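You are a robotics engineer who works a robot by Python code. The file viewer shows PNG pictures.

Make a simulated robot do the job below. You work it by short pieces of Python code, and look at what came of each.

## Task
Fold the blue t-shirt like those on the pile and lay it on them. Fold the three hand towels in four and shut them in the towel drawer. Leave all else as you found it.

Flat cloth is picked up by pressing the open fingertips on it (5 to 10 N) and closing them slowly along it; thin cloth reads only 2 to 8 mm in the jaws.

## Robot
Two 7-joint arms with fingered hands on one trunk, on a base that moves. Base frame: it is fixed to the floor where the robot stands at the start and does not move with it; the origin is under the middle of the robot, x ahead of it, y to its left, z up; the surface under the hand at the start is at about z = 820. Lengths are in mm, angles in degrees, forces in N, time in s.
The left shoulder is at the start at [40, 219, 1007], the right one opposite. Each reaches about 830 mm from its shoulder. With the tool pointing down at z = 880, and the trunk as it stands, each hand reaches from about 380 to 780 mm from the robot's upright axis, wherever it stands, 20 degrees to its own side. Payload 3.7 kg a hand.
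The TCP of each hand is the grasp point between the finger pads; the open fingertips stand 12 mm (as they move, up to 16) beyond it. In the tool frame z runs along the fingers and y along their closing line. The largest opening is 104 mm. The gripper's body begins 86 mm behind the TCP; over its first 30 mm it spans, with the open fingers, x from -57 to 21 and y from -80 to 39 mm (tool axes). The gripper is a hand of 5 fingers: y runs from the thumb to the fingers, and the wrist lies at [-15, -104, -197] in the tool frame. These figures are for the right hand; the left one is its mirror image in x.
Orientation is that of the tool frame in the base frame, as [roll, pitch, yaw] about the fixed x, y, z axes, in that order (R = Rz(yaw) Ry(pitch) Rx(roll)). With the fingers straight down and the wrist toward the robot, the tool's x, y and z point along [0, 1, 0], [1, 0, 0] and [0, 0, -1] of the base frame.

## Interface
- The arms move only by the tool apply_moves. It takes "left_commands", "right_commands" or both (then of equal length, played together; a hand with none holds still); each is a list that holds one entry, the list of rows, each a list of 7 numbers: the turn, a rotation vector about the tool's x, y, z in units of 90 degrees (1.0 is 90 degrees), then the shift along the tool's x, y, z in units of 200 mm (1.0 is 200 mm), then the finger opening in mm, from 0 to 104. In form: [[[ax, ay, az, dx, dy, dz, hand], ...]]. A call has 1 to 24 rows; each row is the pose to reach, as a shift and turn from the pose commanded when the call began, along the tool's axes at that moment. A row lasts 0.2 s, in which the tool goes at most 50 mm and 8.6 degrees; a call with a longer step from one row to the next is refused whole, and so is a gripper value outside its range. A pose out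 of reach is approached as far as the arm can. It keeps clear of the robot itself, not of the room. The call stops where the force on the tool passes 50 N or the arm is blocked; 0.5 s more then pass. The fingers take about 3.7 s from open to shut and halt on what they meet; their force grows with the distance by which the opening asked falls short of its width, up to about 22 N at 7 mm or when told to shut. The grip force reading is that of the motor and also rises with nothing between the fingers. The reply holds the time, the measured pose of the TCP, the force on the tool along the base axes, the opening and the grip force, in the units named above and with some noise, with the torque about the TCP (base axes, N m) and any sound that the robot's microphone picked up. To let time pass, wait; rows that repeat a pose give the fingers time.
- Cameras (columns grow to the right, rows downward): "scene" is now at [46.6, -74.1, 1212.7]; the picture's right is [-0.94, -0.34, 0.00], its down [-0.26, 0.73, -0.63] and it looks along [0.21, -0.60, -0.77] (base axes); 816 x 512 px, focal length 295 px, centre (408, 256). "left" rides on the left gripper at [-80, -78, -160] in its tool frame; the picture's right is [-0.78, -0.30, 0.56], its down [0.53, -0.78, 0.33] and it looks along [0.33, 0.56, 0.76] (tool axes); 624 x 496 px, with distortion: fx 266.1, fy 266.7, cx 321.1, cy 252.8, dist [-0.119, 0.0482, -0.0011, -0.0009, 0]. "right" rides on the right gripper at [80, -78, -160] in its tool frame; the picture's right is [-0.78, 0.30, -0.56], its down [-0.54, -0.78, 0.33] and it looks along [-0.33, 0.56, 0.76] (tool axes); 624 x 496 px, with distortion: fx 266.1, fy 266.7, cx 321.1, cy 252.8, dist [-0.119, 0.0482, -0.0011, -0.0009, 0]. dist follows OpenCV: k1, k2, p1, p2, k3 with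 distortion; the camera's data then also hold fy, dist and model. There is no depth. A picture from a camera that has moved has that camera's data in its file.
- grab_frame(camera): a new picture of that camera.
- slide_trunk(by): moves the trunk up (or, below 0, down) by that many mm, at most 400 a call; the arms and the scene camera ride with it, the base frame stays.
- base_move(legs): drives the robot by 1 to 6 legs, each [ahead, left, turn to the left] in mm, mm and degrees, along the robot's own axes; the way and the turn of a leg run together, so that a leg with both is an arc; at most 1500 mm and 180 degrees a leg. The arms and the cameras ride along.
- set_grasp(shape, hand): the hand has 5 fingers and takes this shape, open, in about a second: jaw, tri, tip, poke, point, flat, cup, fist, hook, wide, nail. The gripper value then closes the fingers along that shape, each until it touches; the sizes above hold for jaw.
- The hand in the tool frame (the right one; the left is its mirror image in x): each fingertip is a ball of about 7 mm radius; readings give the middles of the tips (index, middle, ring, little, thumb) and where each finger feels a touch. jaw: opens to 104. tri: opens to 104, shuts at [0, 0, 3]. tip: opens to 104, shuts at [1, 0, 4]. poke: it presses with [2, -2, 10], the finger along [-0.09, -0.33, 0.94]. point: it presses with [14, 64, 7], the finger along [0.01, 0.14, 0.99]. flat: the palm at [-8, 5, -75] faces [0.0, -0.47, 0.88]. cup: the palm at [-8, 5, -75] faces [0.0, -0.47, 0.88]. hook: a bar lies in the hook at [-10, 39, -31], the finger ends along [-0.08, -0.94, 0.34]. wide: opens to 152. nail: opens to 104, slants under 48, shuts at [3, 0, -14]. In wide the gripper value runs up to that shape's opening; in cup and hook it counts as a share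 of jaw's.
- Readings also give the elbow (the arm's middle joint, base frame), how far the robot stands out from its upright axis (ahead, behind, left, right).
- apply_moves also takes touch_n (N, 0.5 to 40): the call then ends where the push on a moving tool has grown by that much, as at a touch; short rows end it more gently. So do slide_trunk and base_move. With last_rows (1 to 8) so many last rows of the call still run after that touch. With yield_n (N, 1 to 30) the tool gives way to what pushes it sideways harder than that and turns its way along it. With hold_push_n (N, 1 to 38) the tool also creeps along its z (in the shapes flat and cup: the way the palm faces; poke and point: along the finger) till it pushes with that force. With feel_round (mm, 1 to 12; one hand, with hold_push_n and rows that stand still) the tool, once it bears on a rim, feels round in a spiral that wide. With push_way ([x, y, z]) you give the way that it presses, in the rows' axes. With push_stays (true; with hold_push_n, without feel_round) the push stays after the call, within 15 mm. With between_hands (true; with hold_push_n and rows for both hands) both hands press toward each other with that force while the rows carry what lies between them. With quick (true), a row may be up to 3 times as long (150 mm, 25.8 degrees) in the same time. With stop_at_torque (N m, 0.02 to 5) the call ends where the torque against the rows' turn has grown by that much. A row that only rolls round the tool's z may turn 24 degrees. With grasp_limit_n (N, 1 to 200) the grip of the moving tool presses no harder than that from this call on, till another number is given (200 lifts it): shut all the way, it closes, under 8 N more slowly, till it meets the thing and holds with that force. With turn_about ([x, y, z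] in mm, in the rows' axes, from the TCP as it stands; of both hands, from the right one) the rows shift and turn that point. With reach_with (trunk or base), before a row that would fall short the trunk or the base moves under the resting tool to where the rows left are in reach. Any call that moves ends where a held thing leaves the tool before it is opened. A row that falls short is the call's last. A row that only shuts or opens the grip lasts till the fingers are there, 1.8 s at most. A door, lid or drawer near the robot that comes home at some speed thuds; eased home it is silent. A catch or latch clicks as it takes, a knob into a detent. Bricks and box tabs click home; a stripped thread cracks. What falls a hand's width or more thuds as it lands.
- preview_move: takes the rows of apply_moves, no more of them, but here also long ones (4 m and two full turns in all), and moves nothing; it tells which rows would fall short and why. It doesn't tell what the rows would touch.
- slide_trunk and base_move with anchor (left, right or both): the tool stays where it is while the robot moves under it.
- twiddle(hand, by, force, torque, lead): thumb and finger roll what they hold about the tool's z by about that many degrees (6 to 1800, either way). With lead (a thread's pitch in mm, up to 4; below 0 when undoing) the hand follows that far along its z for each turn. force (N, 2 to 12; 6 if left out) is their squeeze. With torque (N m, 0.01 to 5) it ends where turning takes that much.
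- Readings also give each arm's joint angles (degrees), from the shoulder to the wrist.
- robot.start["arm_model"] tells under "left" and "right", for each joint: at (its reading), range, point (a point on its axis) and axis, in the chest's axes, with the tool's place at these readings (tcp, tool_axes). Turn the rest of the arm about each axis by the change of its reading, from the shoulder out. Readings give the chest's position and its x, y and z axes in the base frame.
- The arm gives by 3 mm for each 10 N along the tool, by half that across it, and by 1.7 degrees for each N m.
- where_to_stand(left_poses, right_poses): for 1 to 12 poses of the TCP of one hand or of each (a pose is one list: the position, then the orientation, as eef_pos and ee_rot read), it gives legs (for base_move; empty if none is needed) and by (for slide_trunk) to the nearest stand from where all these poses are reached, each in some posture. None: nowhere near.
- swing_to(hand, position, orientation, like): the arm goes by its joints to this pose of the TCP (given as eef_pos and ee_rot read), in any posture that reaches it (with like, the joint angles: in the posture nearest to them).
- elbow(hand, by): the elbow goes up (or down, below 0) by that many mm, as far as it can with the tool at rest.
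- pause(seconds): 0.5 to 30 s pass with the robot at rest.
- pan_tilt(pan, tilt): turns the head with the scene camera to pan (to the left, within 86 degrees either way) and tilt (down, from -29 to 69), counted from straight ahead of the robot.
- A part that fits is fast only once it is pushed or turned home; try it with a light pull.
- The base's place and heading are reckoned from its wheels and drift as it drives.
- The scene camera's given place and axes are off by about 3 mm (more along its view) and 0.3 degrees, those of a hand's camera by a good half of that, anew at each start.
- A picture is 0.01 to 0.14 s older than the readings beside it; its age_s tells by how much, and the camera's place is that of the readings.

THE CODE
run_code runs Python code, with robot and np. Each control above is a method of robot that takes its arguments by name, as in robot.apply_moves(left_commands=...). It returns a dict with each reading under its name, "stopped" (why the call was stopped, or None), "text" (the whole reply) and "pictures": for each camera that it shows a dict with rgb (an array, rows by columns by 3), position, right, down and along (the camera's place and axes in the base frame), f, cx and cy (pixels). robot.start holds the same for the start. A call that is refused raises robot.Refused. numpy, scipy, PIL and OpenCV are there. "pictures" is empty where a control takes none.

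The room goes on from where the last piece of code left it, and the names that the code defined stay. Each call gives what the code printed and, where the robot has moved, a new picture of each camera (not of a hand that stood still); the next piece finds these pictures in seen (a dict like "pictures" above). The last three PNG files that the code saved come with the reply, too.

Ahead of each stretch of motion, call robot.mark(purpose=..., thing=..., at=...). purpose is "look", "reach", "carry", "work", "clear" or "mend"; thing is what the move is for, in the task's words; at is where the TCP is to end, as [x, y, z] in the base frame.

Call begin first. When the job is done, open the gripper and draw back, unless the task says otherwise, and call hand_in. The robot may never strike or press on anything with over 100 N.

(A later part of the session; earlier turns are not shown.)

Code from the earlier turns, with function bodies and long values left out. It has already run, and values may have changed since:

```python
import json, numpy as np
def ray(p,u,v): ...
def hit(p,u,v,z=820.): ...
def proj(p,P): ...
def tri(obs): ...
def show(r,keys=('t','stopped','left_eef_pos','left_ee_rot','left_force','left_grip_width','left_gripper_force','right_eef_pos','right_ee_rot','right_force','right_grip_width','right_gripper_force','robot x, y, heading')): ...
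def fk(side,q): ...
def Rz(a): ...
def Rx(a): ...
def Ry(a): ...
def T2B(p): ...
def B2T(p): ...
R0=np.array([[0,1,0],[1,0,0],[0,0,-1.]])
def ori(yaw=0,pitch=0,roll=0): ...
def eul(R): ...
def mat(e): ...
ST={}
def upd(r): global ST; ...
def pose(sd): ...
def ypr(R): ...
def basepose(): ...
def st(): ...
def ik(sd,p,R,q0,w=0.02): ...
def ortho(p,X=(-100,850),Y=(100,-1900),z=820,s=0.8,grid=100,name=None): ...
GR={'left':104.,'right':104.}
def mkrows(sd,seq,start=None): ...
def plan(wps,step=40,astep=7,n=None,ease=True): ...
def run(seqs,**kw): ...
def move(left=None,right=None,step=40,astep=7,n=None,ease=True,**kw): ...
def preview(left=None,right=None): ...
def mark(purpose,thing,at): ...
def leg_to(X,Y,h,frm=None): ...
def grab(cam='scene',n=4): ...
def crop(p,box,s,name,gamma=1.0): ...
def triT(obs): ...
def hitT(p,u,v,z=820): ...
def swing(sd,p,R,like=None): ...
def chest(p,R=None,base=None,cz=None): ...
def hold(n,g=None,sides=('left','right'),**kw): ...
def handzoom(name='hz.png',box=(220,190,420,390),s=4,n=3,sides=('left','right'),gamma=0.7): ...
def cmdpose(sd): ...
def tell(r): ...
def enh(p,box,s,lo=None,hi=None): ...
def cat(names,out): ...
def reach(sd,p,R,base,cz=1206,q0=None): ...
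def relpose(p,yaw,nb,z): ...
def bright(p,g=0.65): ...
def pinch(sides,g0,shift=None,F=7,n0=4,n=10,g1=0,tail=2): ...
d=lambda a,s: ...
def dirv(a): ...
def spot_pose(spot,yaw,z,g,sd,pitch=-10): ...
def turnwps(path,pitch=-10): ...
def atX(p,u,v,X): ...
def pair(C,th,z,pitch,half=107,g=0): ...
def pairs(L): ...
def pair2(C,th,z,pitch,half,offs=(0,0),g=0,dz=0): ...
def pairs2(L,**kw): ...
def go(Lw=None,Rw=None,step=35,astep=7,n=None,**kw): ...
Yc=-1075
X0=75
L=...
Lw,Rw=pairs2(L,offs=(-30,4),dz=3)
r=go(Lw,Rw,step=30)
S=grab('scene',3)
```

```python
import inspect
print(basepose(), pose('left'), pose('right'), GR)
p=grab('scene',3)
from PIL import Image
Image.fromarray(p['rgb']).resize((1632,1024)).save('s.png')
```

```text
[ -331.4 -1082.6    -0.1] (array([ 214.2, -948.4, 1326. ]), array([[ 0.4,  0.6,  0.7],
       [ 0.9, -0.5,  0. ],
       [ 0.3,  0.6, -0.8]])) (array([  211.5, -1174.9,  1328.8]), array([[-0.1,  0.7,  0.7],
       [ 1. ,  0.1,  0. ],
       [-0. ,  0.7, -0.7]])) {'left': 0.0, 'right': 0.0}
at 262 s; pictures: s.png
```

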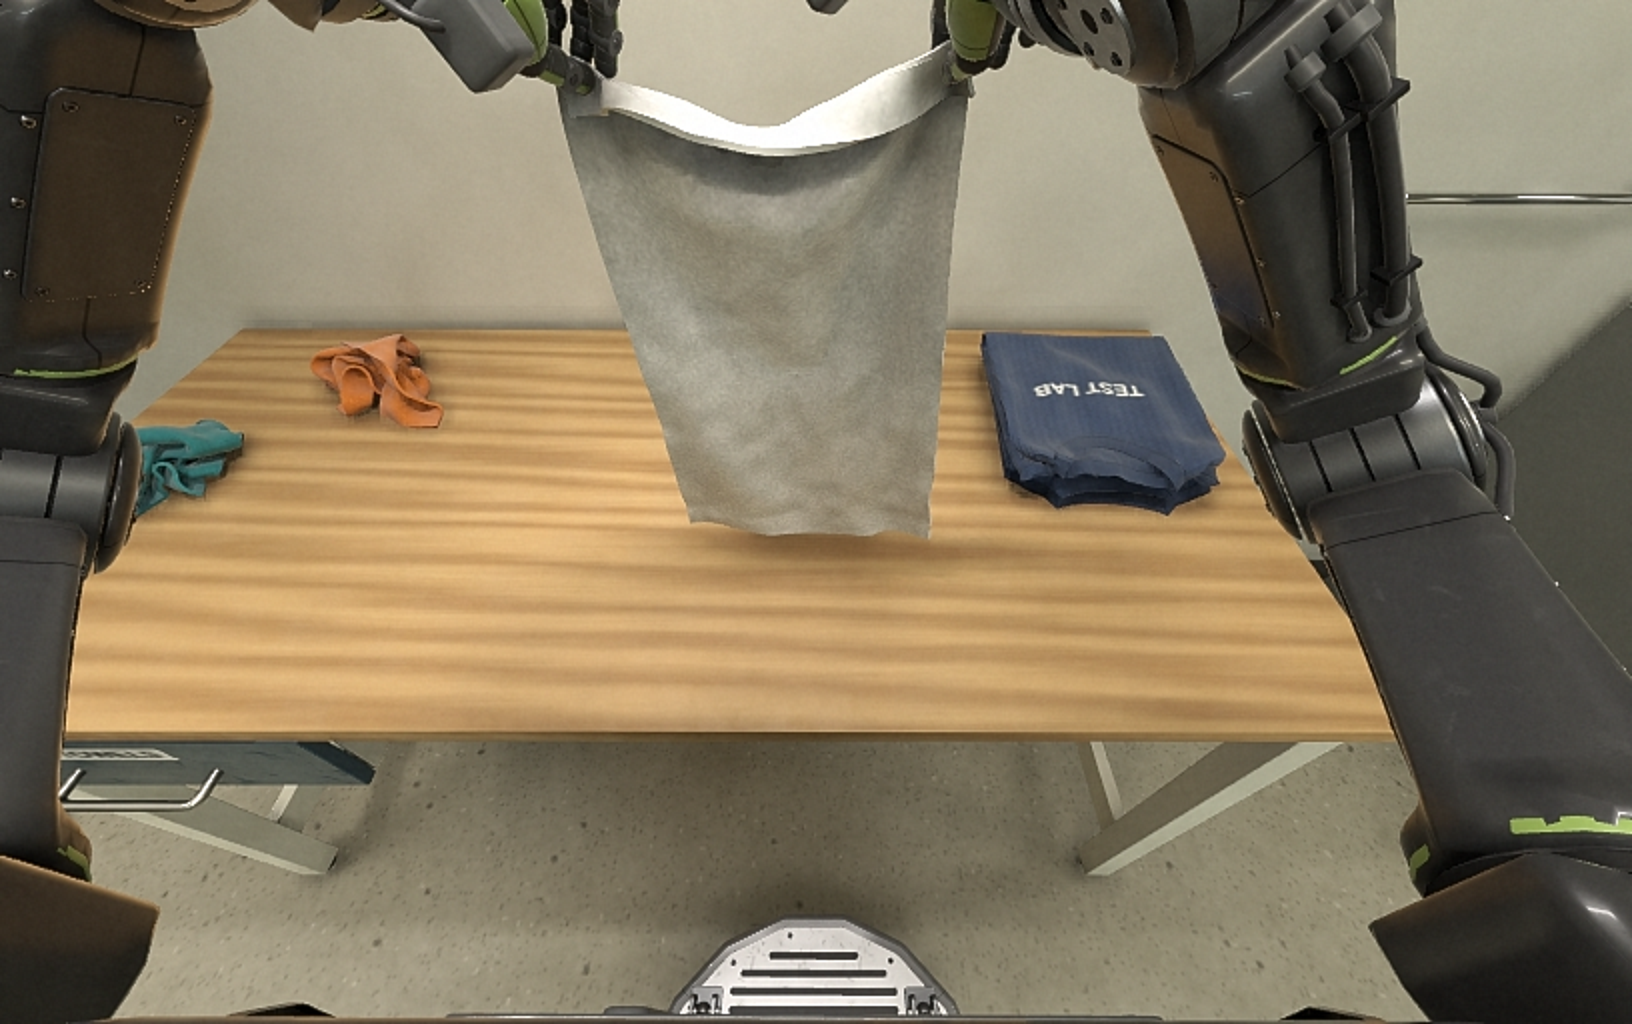

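```python
X0=170;Yc=-1062
mark('work','white hand towel',(X0+250,Yc,1012))
Lw,Rw=pairs2([((X0-25,Yc),0,1290,42,116),((X0+5,Yc),0,1258,40,117),((X0+70,Yc),0,1200,36,118),((X0+165,Yc),0,1108,28,118),((X0+250,Yc),0,1016,20,118)],offs=(-30,4),dz=2)
r=go(Lw,Rw,step=30)
if r:
    p=grab('scene',3); Image.fromarray(p['rgb']).resize((1632,1024)).save('s.png')
    ortho(p,X=(-50,700),Y=(-650,-1500),s=1.2,grid=50,name='o.png')
    print(ST['left_elbow'] if 'left_elbow' in ST else ST.keys())
```

```text
[-3.0, -942.1, 1120.9]
at 266 s; pictures: scene, right, left, s.png, o.png
```

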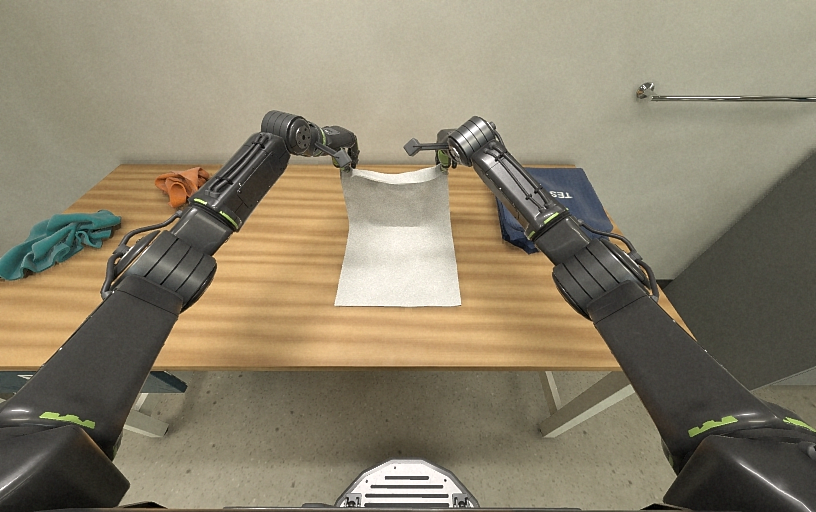

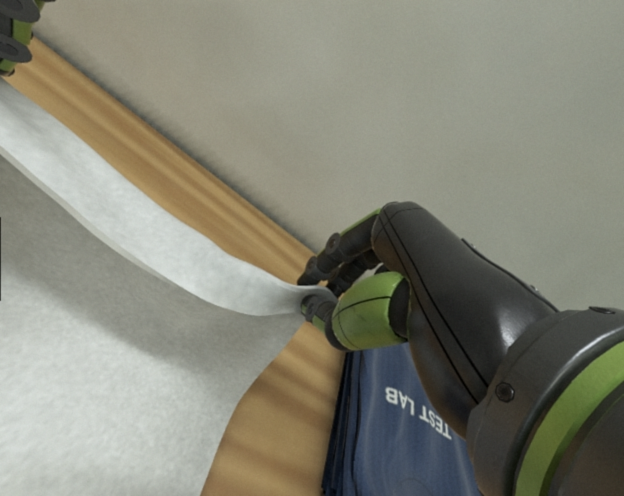

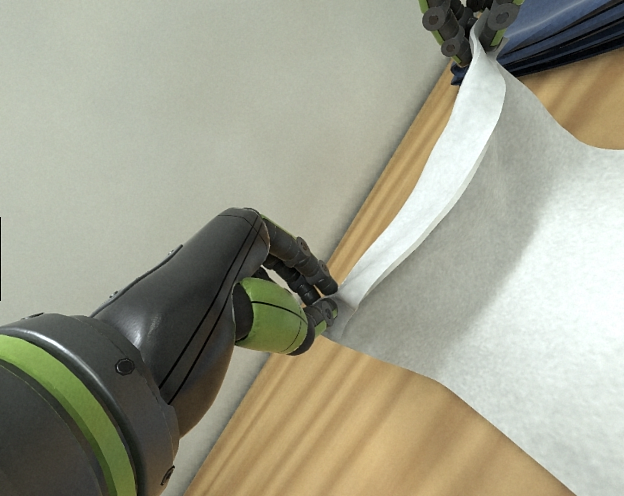

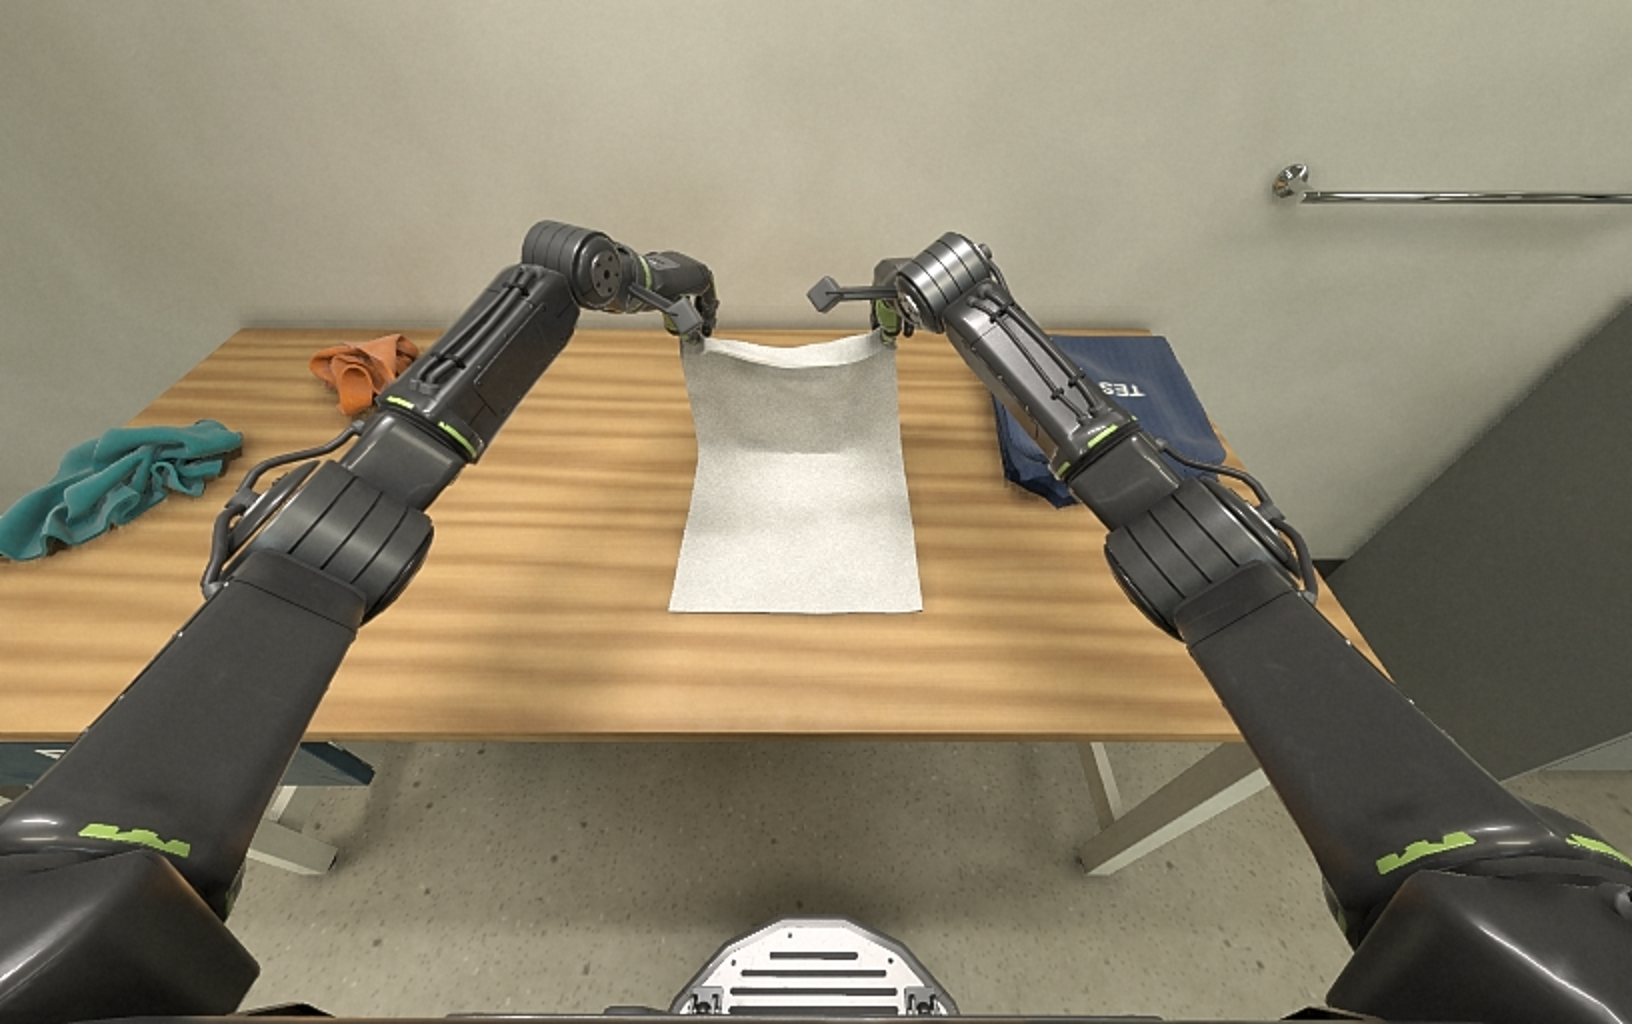

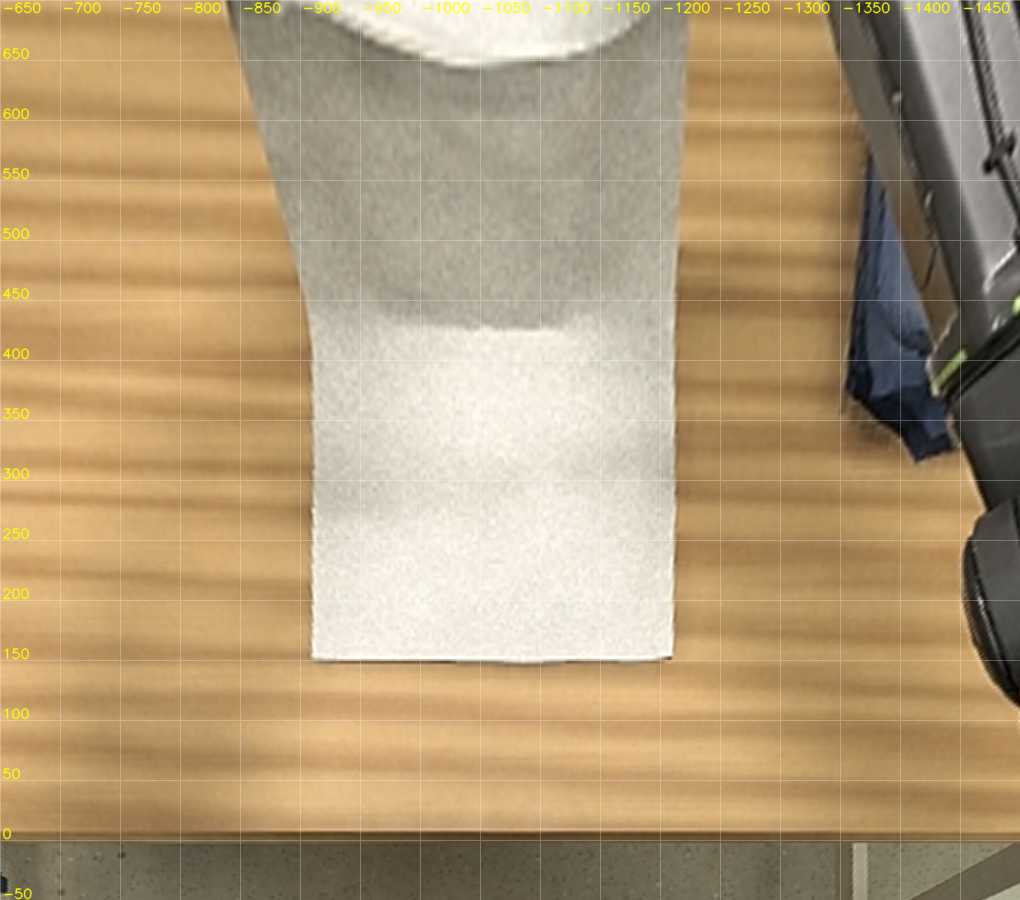

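```python
Yc=-1079
mark('work','white hand towel',(222,Yc,880))
Lw,Rw=pairs2([((380,-1070),0,990,12,118),((310,-1077),0,945,2,118),((255,Yc),0,905,-8,118),((224,Yc),0,880,-14,118)],offs=(-26,4),dz=2)
r=go(Lw,Rw,step=28)
if r:
    p=grab('scene',3); crop(p,(280,170,520,340),6,'s.png')
    ortho(p,X=(50,550),Y=(-800,-1350),s=1.8,grid=50,name='o.png')
    st()
```

```text
t 269.1 stop None base [ -331.4 -1082.1    -0.1] chest z 1206.7
  left [ 223.5 -962.   881.4] [-26.3 -12.5  -6.1] F [-0.   0.3 -0.1] w 6.2 gf 22.2 jaw q [56, 29, -55, 81, 56, -75, 17] elb [ -50.1 -729.5 1053.9]
  right [  224.5 -1197.4   877.4] [  3.9 -13.7   1.3] F [0.2 0.1 0.5] w 1.2 gf 22.0 jaw q [51, 21, -48, 84, 36, -87, 38] elb [  -49.9 -1404.9  1026. ]
at 269 s; pictures: scene, right, left, s.png, o.png
```

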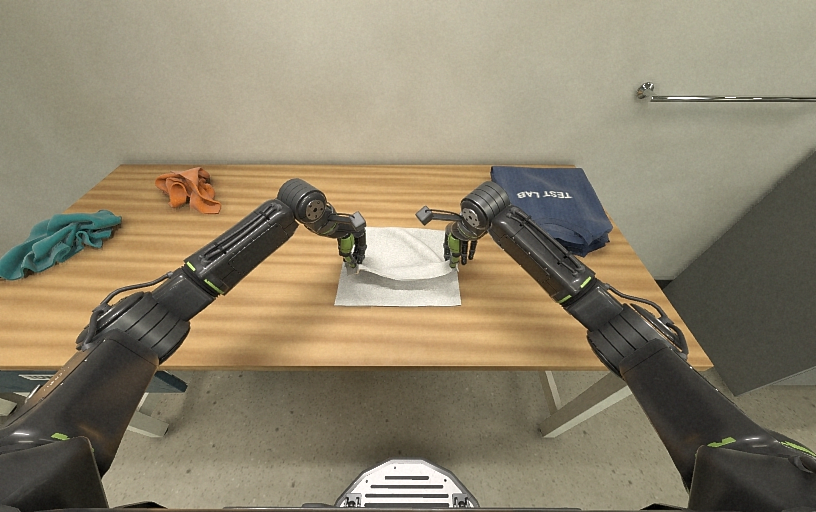

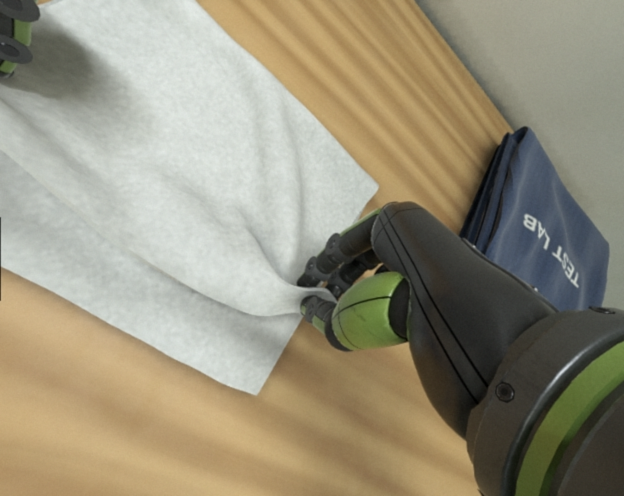

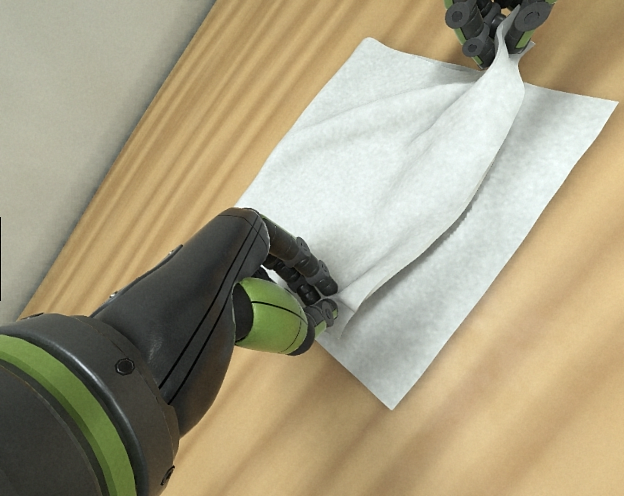

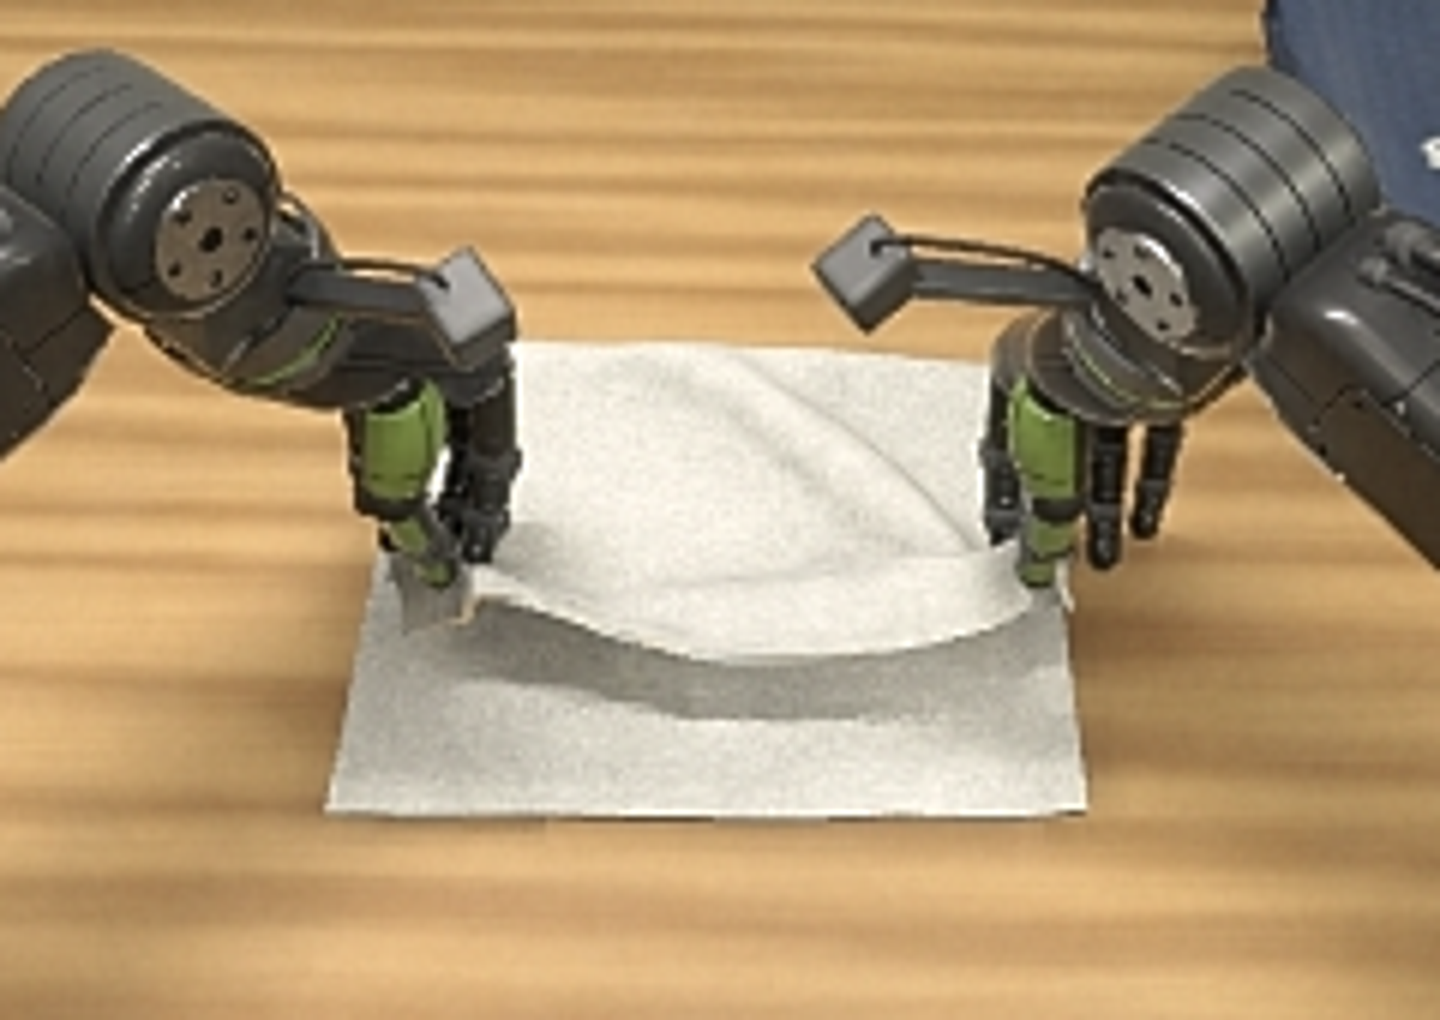

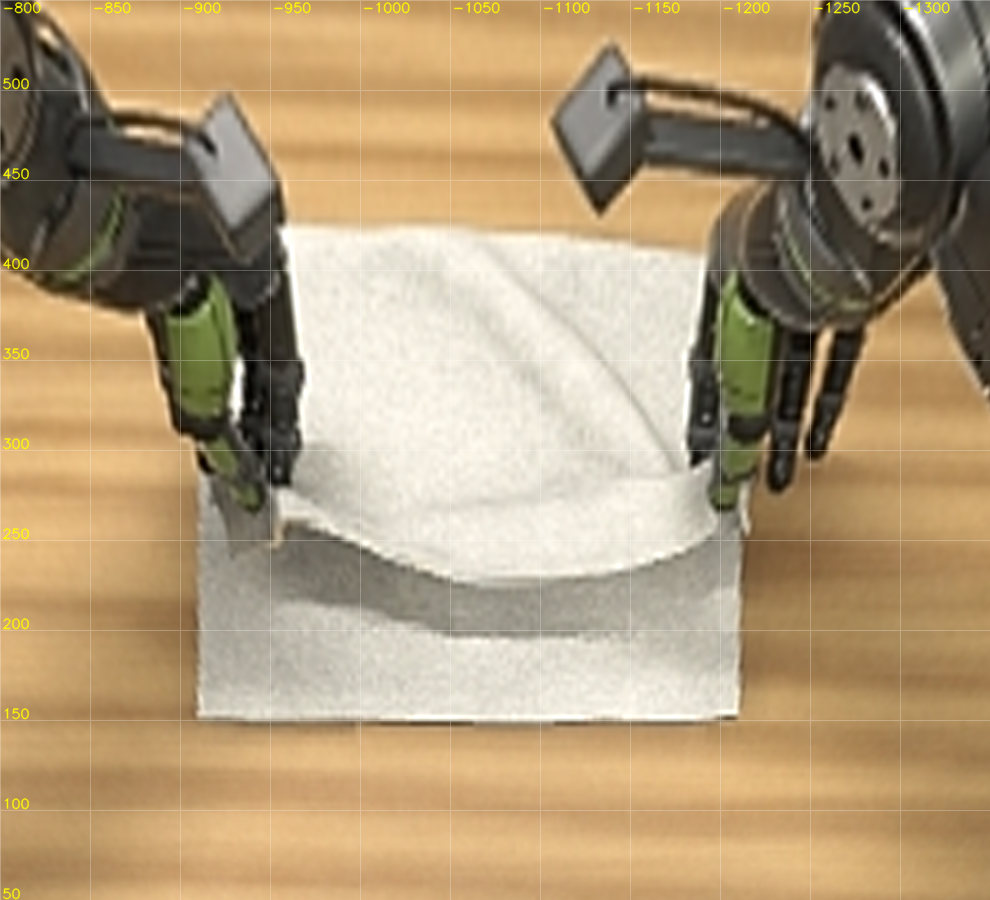

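```python
pl=grab('left',3);pr=grab('right',3)
print('L cam',[hitT(pl,*uv,823) for uv in [(368,38),(618,101),(392,410),(240,203)]])
print('R cam',[hitT(pr,*uv,823) for uv in [(379,187),(256,394),(200,2)]])
ortho(pl,X=(100,480),Y=(-870,-1270),z=823,s=2.2,grid=50,name='a.png');ortho(pr,X=(100,480),Y=(-870,-1270),z=823,s=2.2,grid=50,name='b.png')
cat(['a.png','b.png'],'o.png')
crop(pl,(280,250,400,370),6,'a.png');crop(pl,(440,0,560,120),6,'b.png');cat(['a.png','b.png'],'z.png')
import os; os.remove('a.png'); os.remove('b.png')
```

```text
L cam [array([  393.5, -1229.9,   823. ]), array([  143.9, -1217.5,   823. ]), array([ 142.6, -916.9,  823. ]), array([ 411.4, -975.9,  823. ])]
R cam [array([  394.7, -1220.8,   823. ]), array([  144.3, -1212.9,   823. ]), array([ 415.4, -961.3,  823. ])]
Traceback (most recent call last):
  File "code73", line 7, in <module>
    import os; os.remove('a.png'); os.remove('b.png')
               ~~~~~~~~~^^^^^^^^^
FileNotFoundError: [Errno 2] No such file or directory: 'a.png'
at 269 s; pictures: o.png, z.png
```

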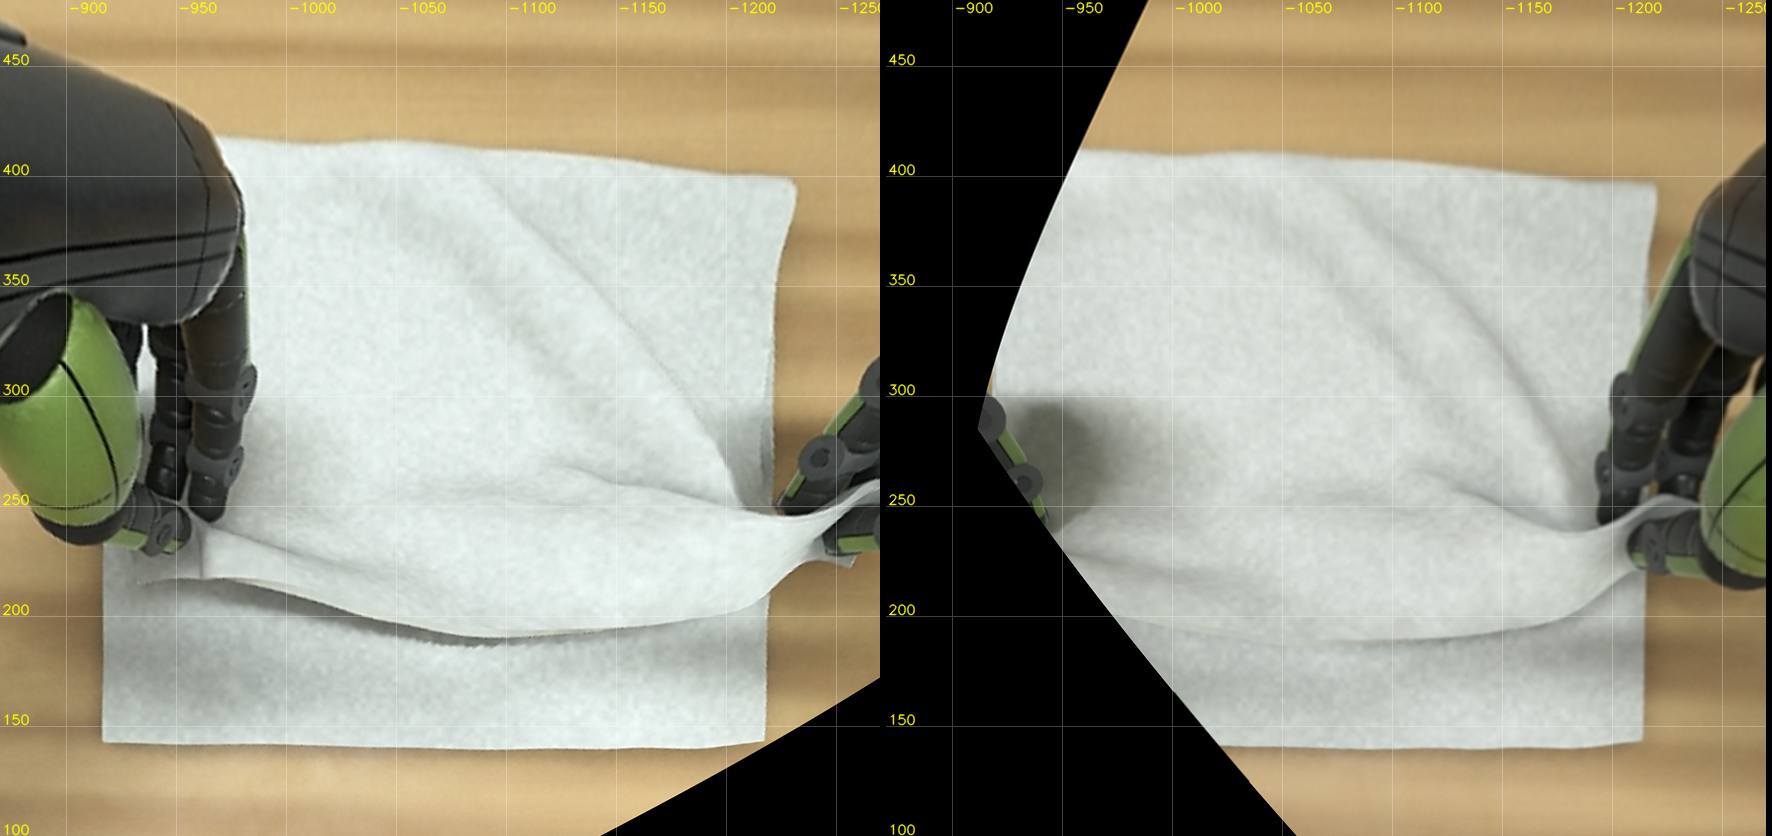

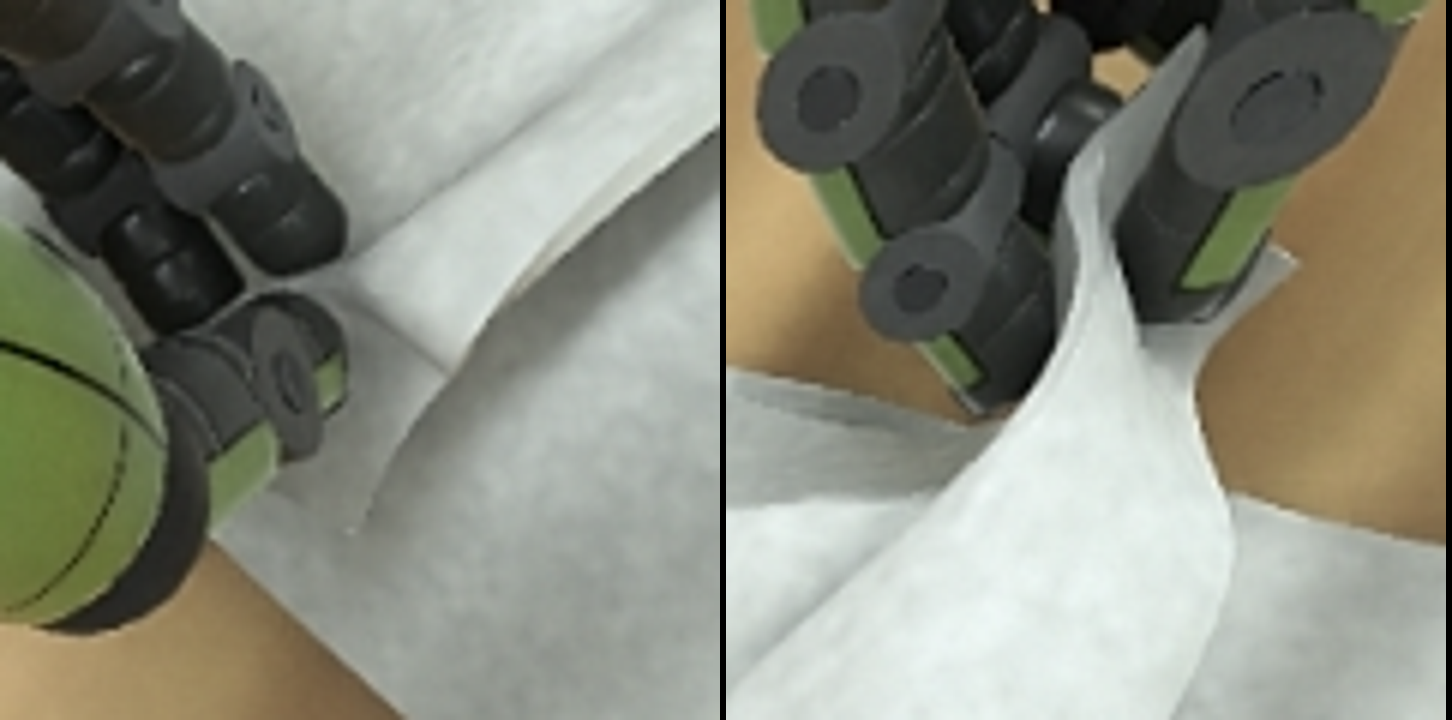

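```python
mark('work','white hand towel',(190,-1079,842))
r=go([((196,-961,866),ori(-22,-8),0),((176,-961,845),ori(-18,0),0)],[((213,-1197,864),ori(4,-8),0),((205,-1197,840),ori(4,0),0)],step=14)
p=grab('scene',3); ortho(p,X=(50,550),Y=(-800,-1350),s=1.8,grid=50,name='s.png')
pl=grab('left',3);pr=grab('right',3)
ortho(pl,X=(100,480),Y=(-870,-1270),z=825,s=2.2,grid=50,name='a.png');ortho(pr,X=(100,480),Y=(-870,-1270),z=825,s=2.2,grid=50,name='b.png')
cat(['a.png','b.png'],'o.png'); st()
```

```text
t 270.8 stop None base [ -331.4 -1082.1    -0.1] chest z 1207.8
  left [ 176.2 -961.3  845.7] [-18.1  -0.1  -0.2] F [ 0.2  0.2 -0.3] w 6.2 gf 22.5 jaw q [42, 37, -58, 104, 32, -67, 39] elb [-107.  -688.6 1022. ]
  right [  205.6 -1197.1   840.3] [ 4.3 -0.1  0.1] F [0.3 0.  1.2] w 1.2 gf 21.8 jaw q [40, 27, -52, 97, 21, -76, 47] elb [  -95.7 -1435.1   994.9]
at 271 s; pictures: scene, right, left, s.png, o.png
```

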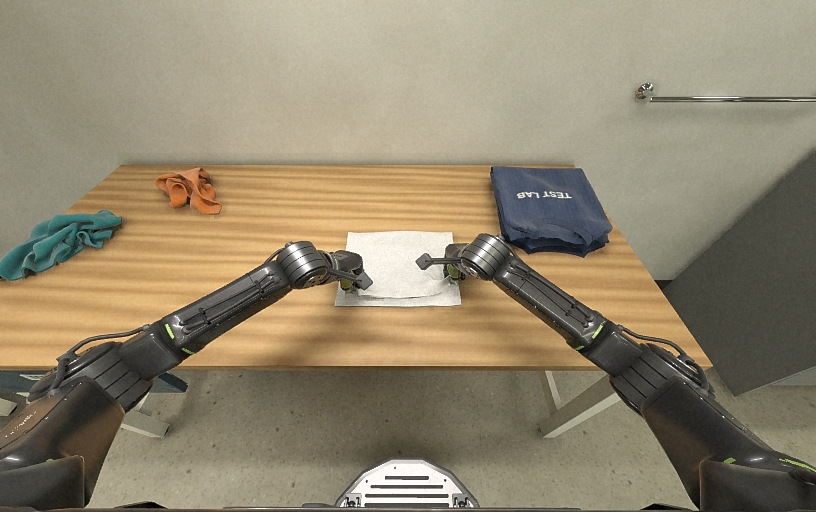

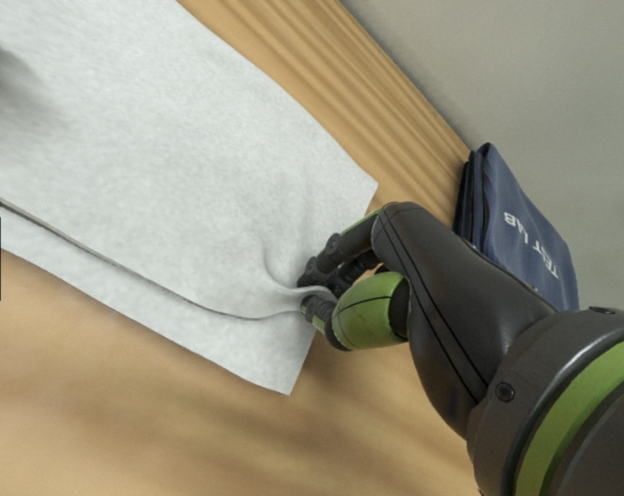

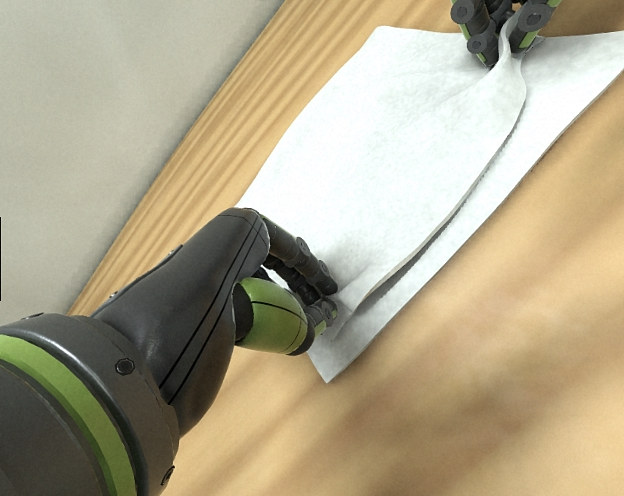

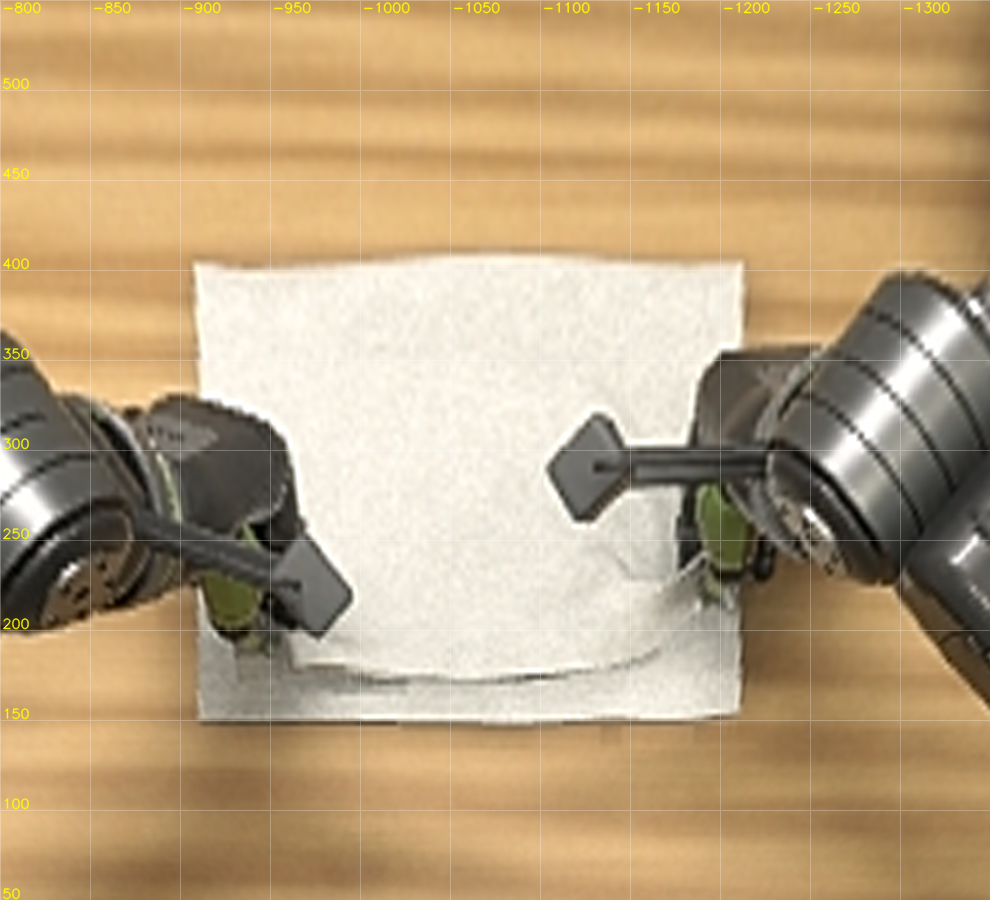

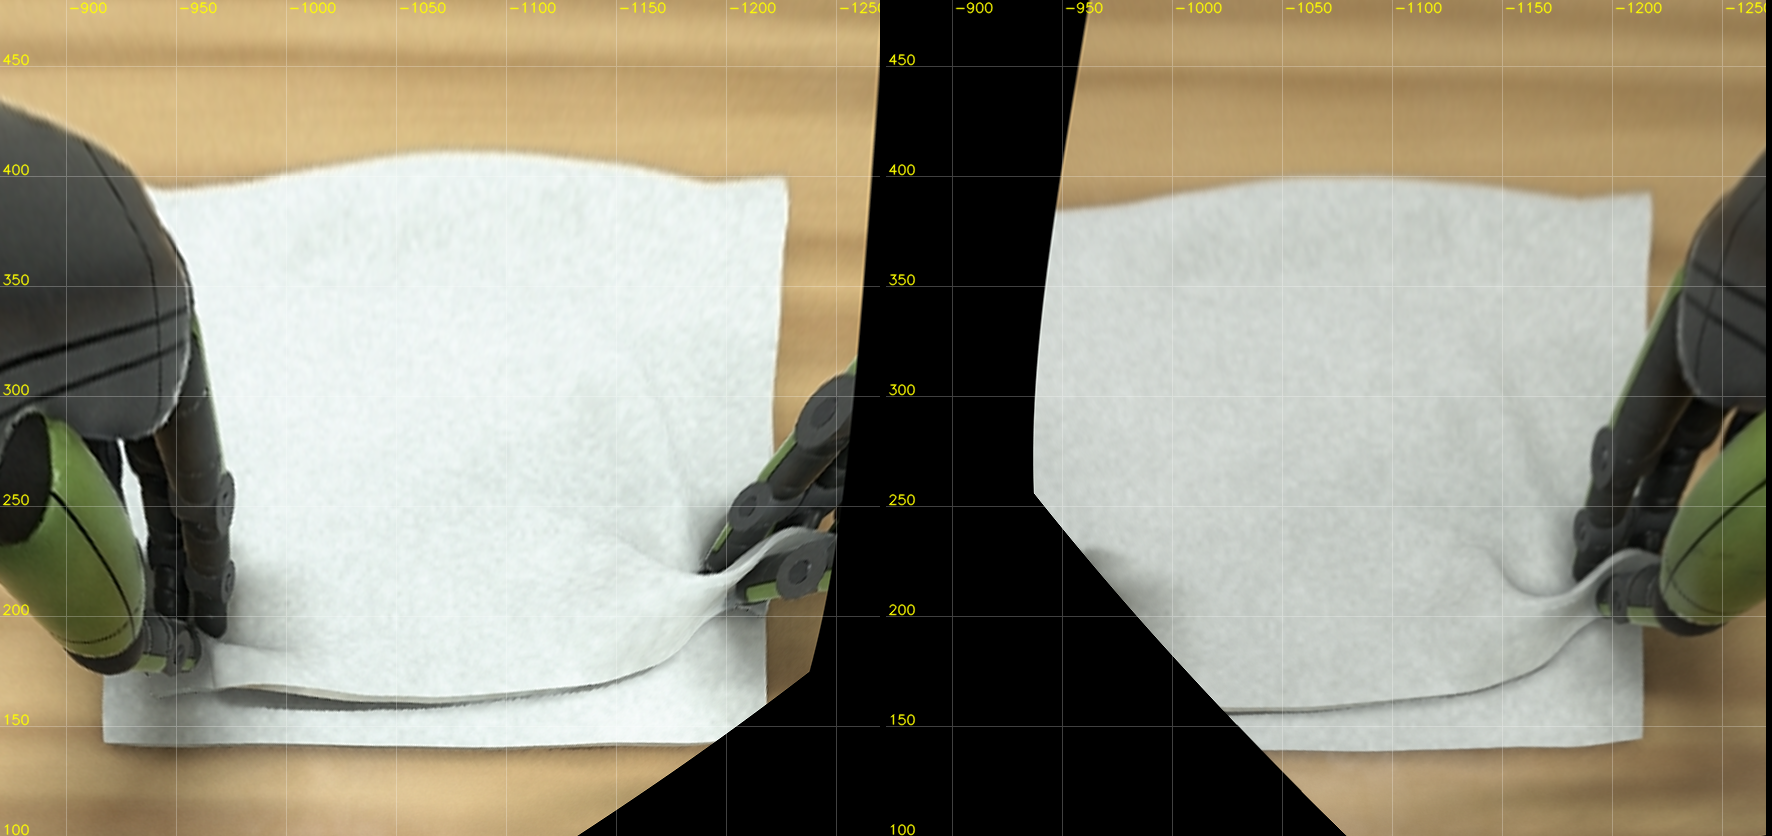

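```python
r=go([((168,-961,840),ori(-16,0),0)],[((194,-1198,835),ori(4,0),0)],n=2)
mark('clear','white hand towel',(150,-1079,900))
r=pinch(['left','right'],{'left':0,'right':0},shift={'left':(-11,3),'right':(-24,-1.5)},F=2,n0=0,n=9,g1={'left':24,'right':48},tail=0)
st()
handzoom('z.png',(220,200,420,400),4,3,1.0)
```

```text
t 273.9 stop None base [ -331.4 -1082.1    -0.1] chest z 1207.9
  left [ 157.5 -958.5  840.8] [-16.2  -0.    0.3] F [0.5 0.2 2.2] w 24.8 gf 0.1 jaw q [40, 38, -58, 108, 29, -69, 43] elb [-118.5 -682.7 1016.1]
  right [  170.2 -1199.6   836. ] [ 4.   0.1 -0.2] F [-0.1 -0.2  2.1] w 52.7 gf 11.3 jaw q [36, 30, -53, 105, 18, -78, 50] elb [ -114.8 -1448.1   986.1]
Traceback (most recent call last):
  File "code75", line 5, in <module>
    handzoom('z.png',(220,200,420,400),4,3,1.0)
    ~~~~~~~~^^^^^^^^^^^^^^^^^^^^^^^^^^^^^^^^^^^
  File "code12", line 4, in handzoom
    for sd in sides:
              ^^^^^
TypeError: 'float' object is not iterable
at 274 s; pictures: scene, right, left
```

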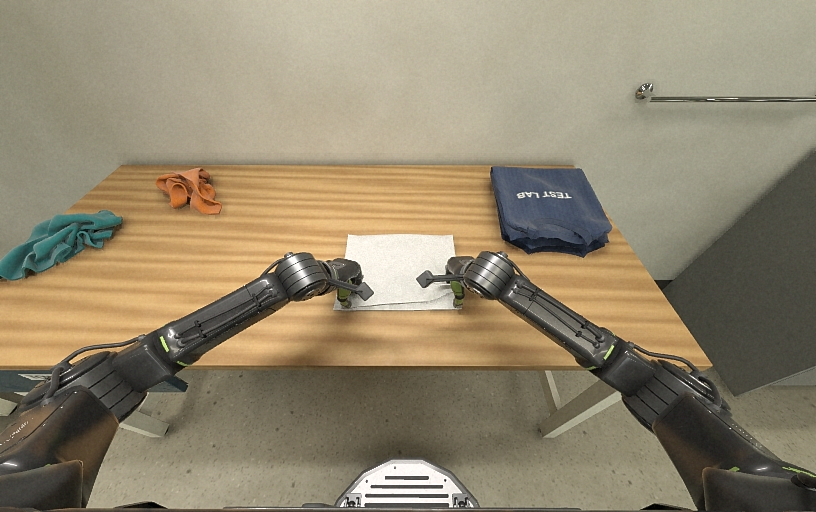

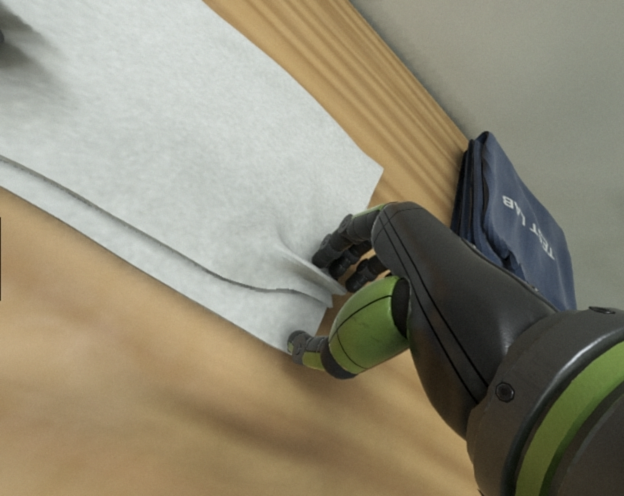

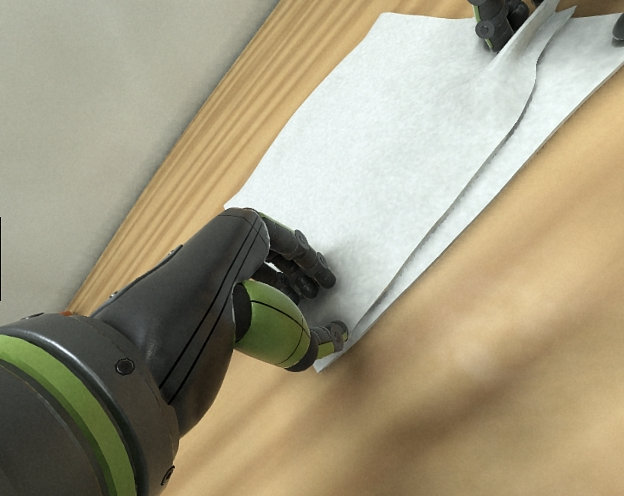

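```python
pl=grab('left',3);pr=grab('right',3)
ortho(pl,X=(90,440),Y=(-870,-1270),z=825,s=2.2,grid=50,name='a.png');ortho(pr,X=(90,440),Y=(-870,-1270),z=825,s=2.2,grid=50,name='b.png')
cat(['a.png','b.png'],'o.png')
crop(pr,(240,210,400,380),5,'a.png');crop(pl,(460,0,624,170),5,'b.png');cat(['a.png','b.png'],'z.png')
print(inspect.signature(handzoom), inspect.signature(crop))
```

```text
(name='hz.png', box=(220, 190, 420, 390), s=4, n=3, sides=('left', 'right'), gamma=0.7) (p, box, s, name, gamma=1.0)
at 275 s; pictures: o.png, z.png
```

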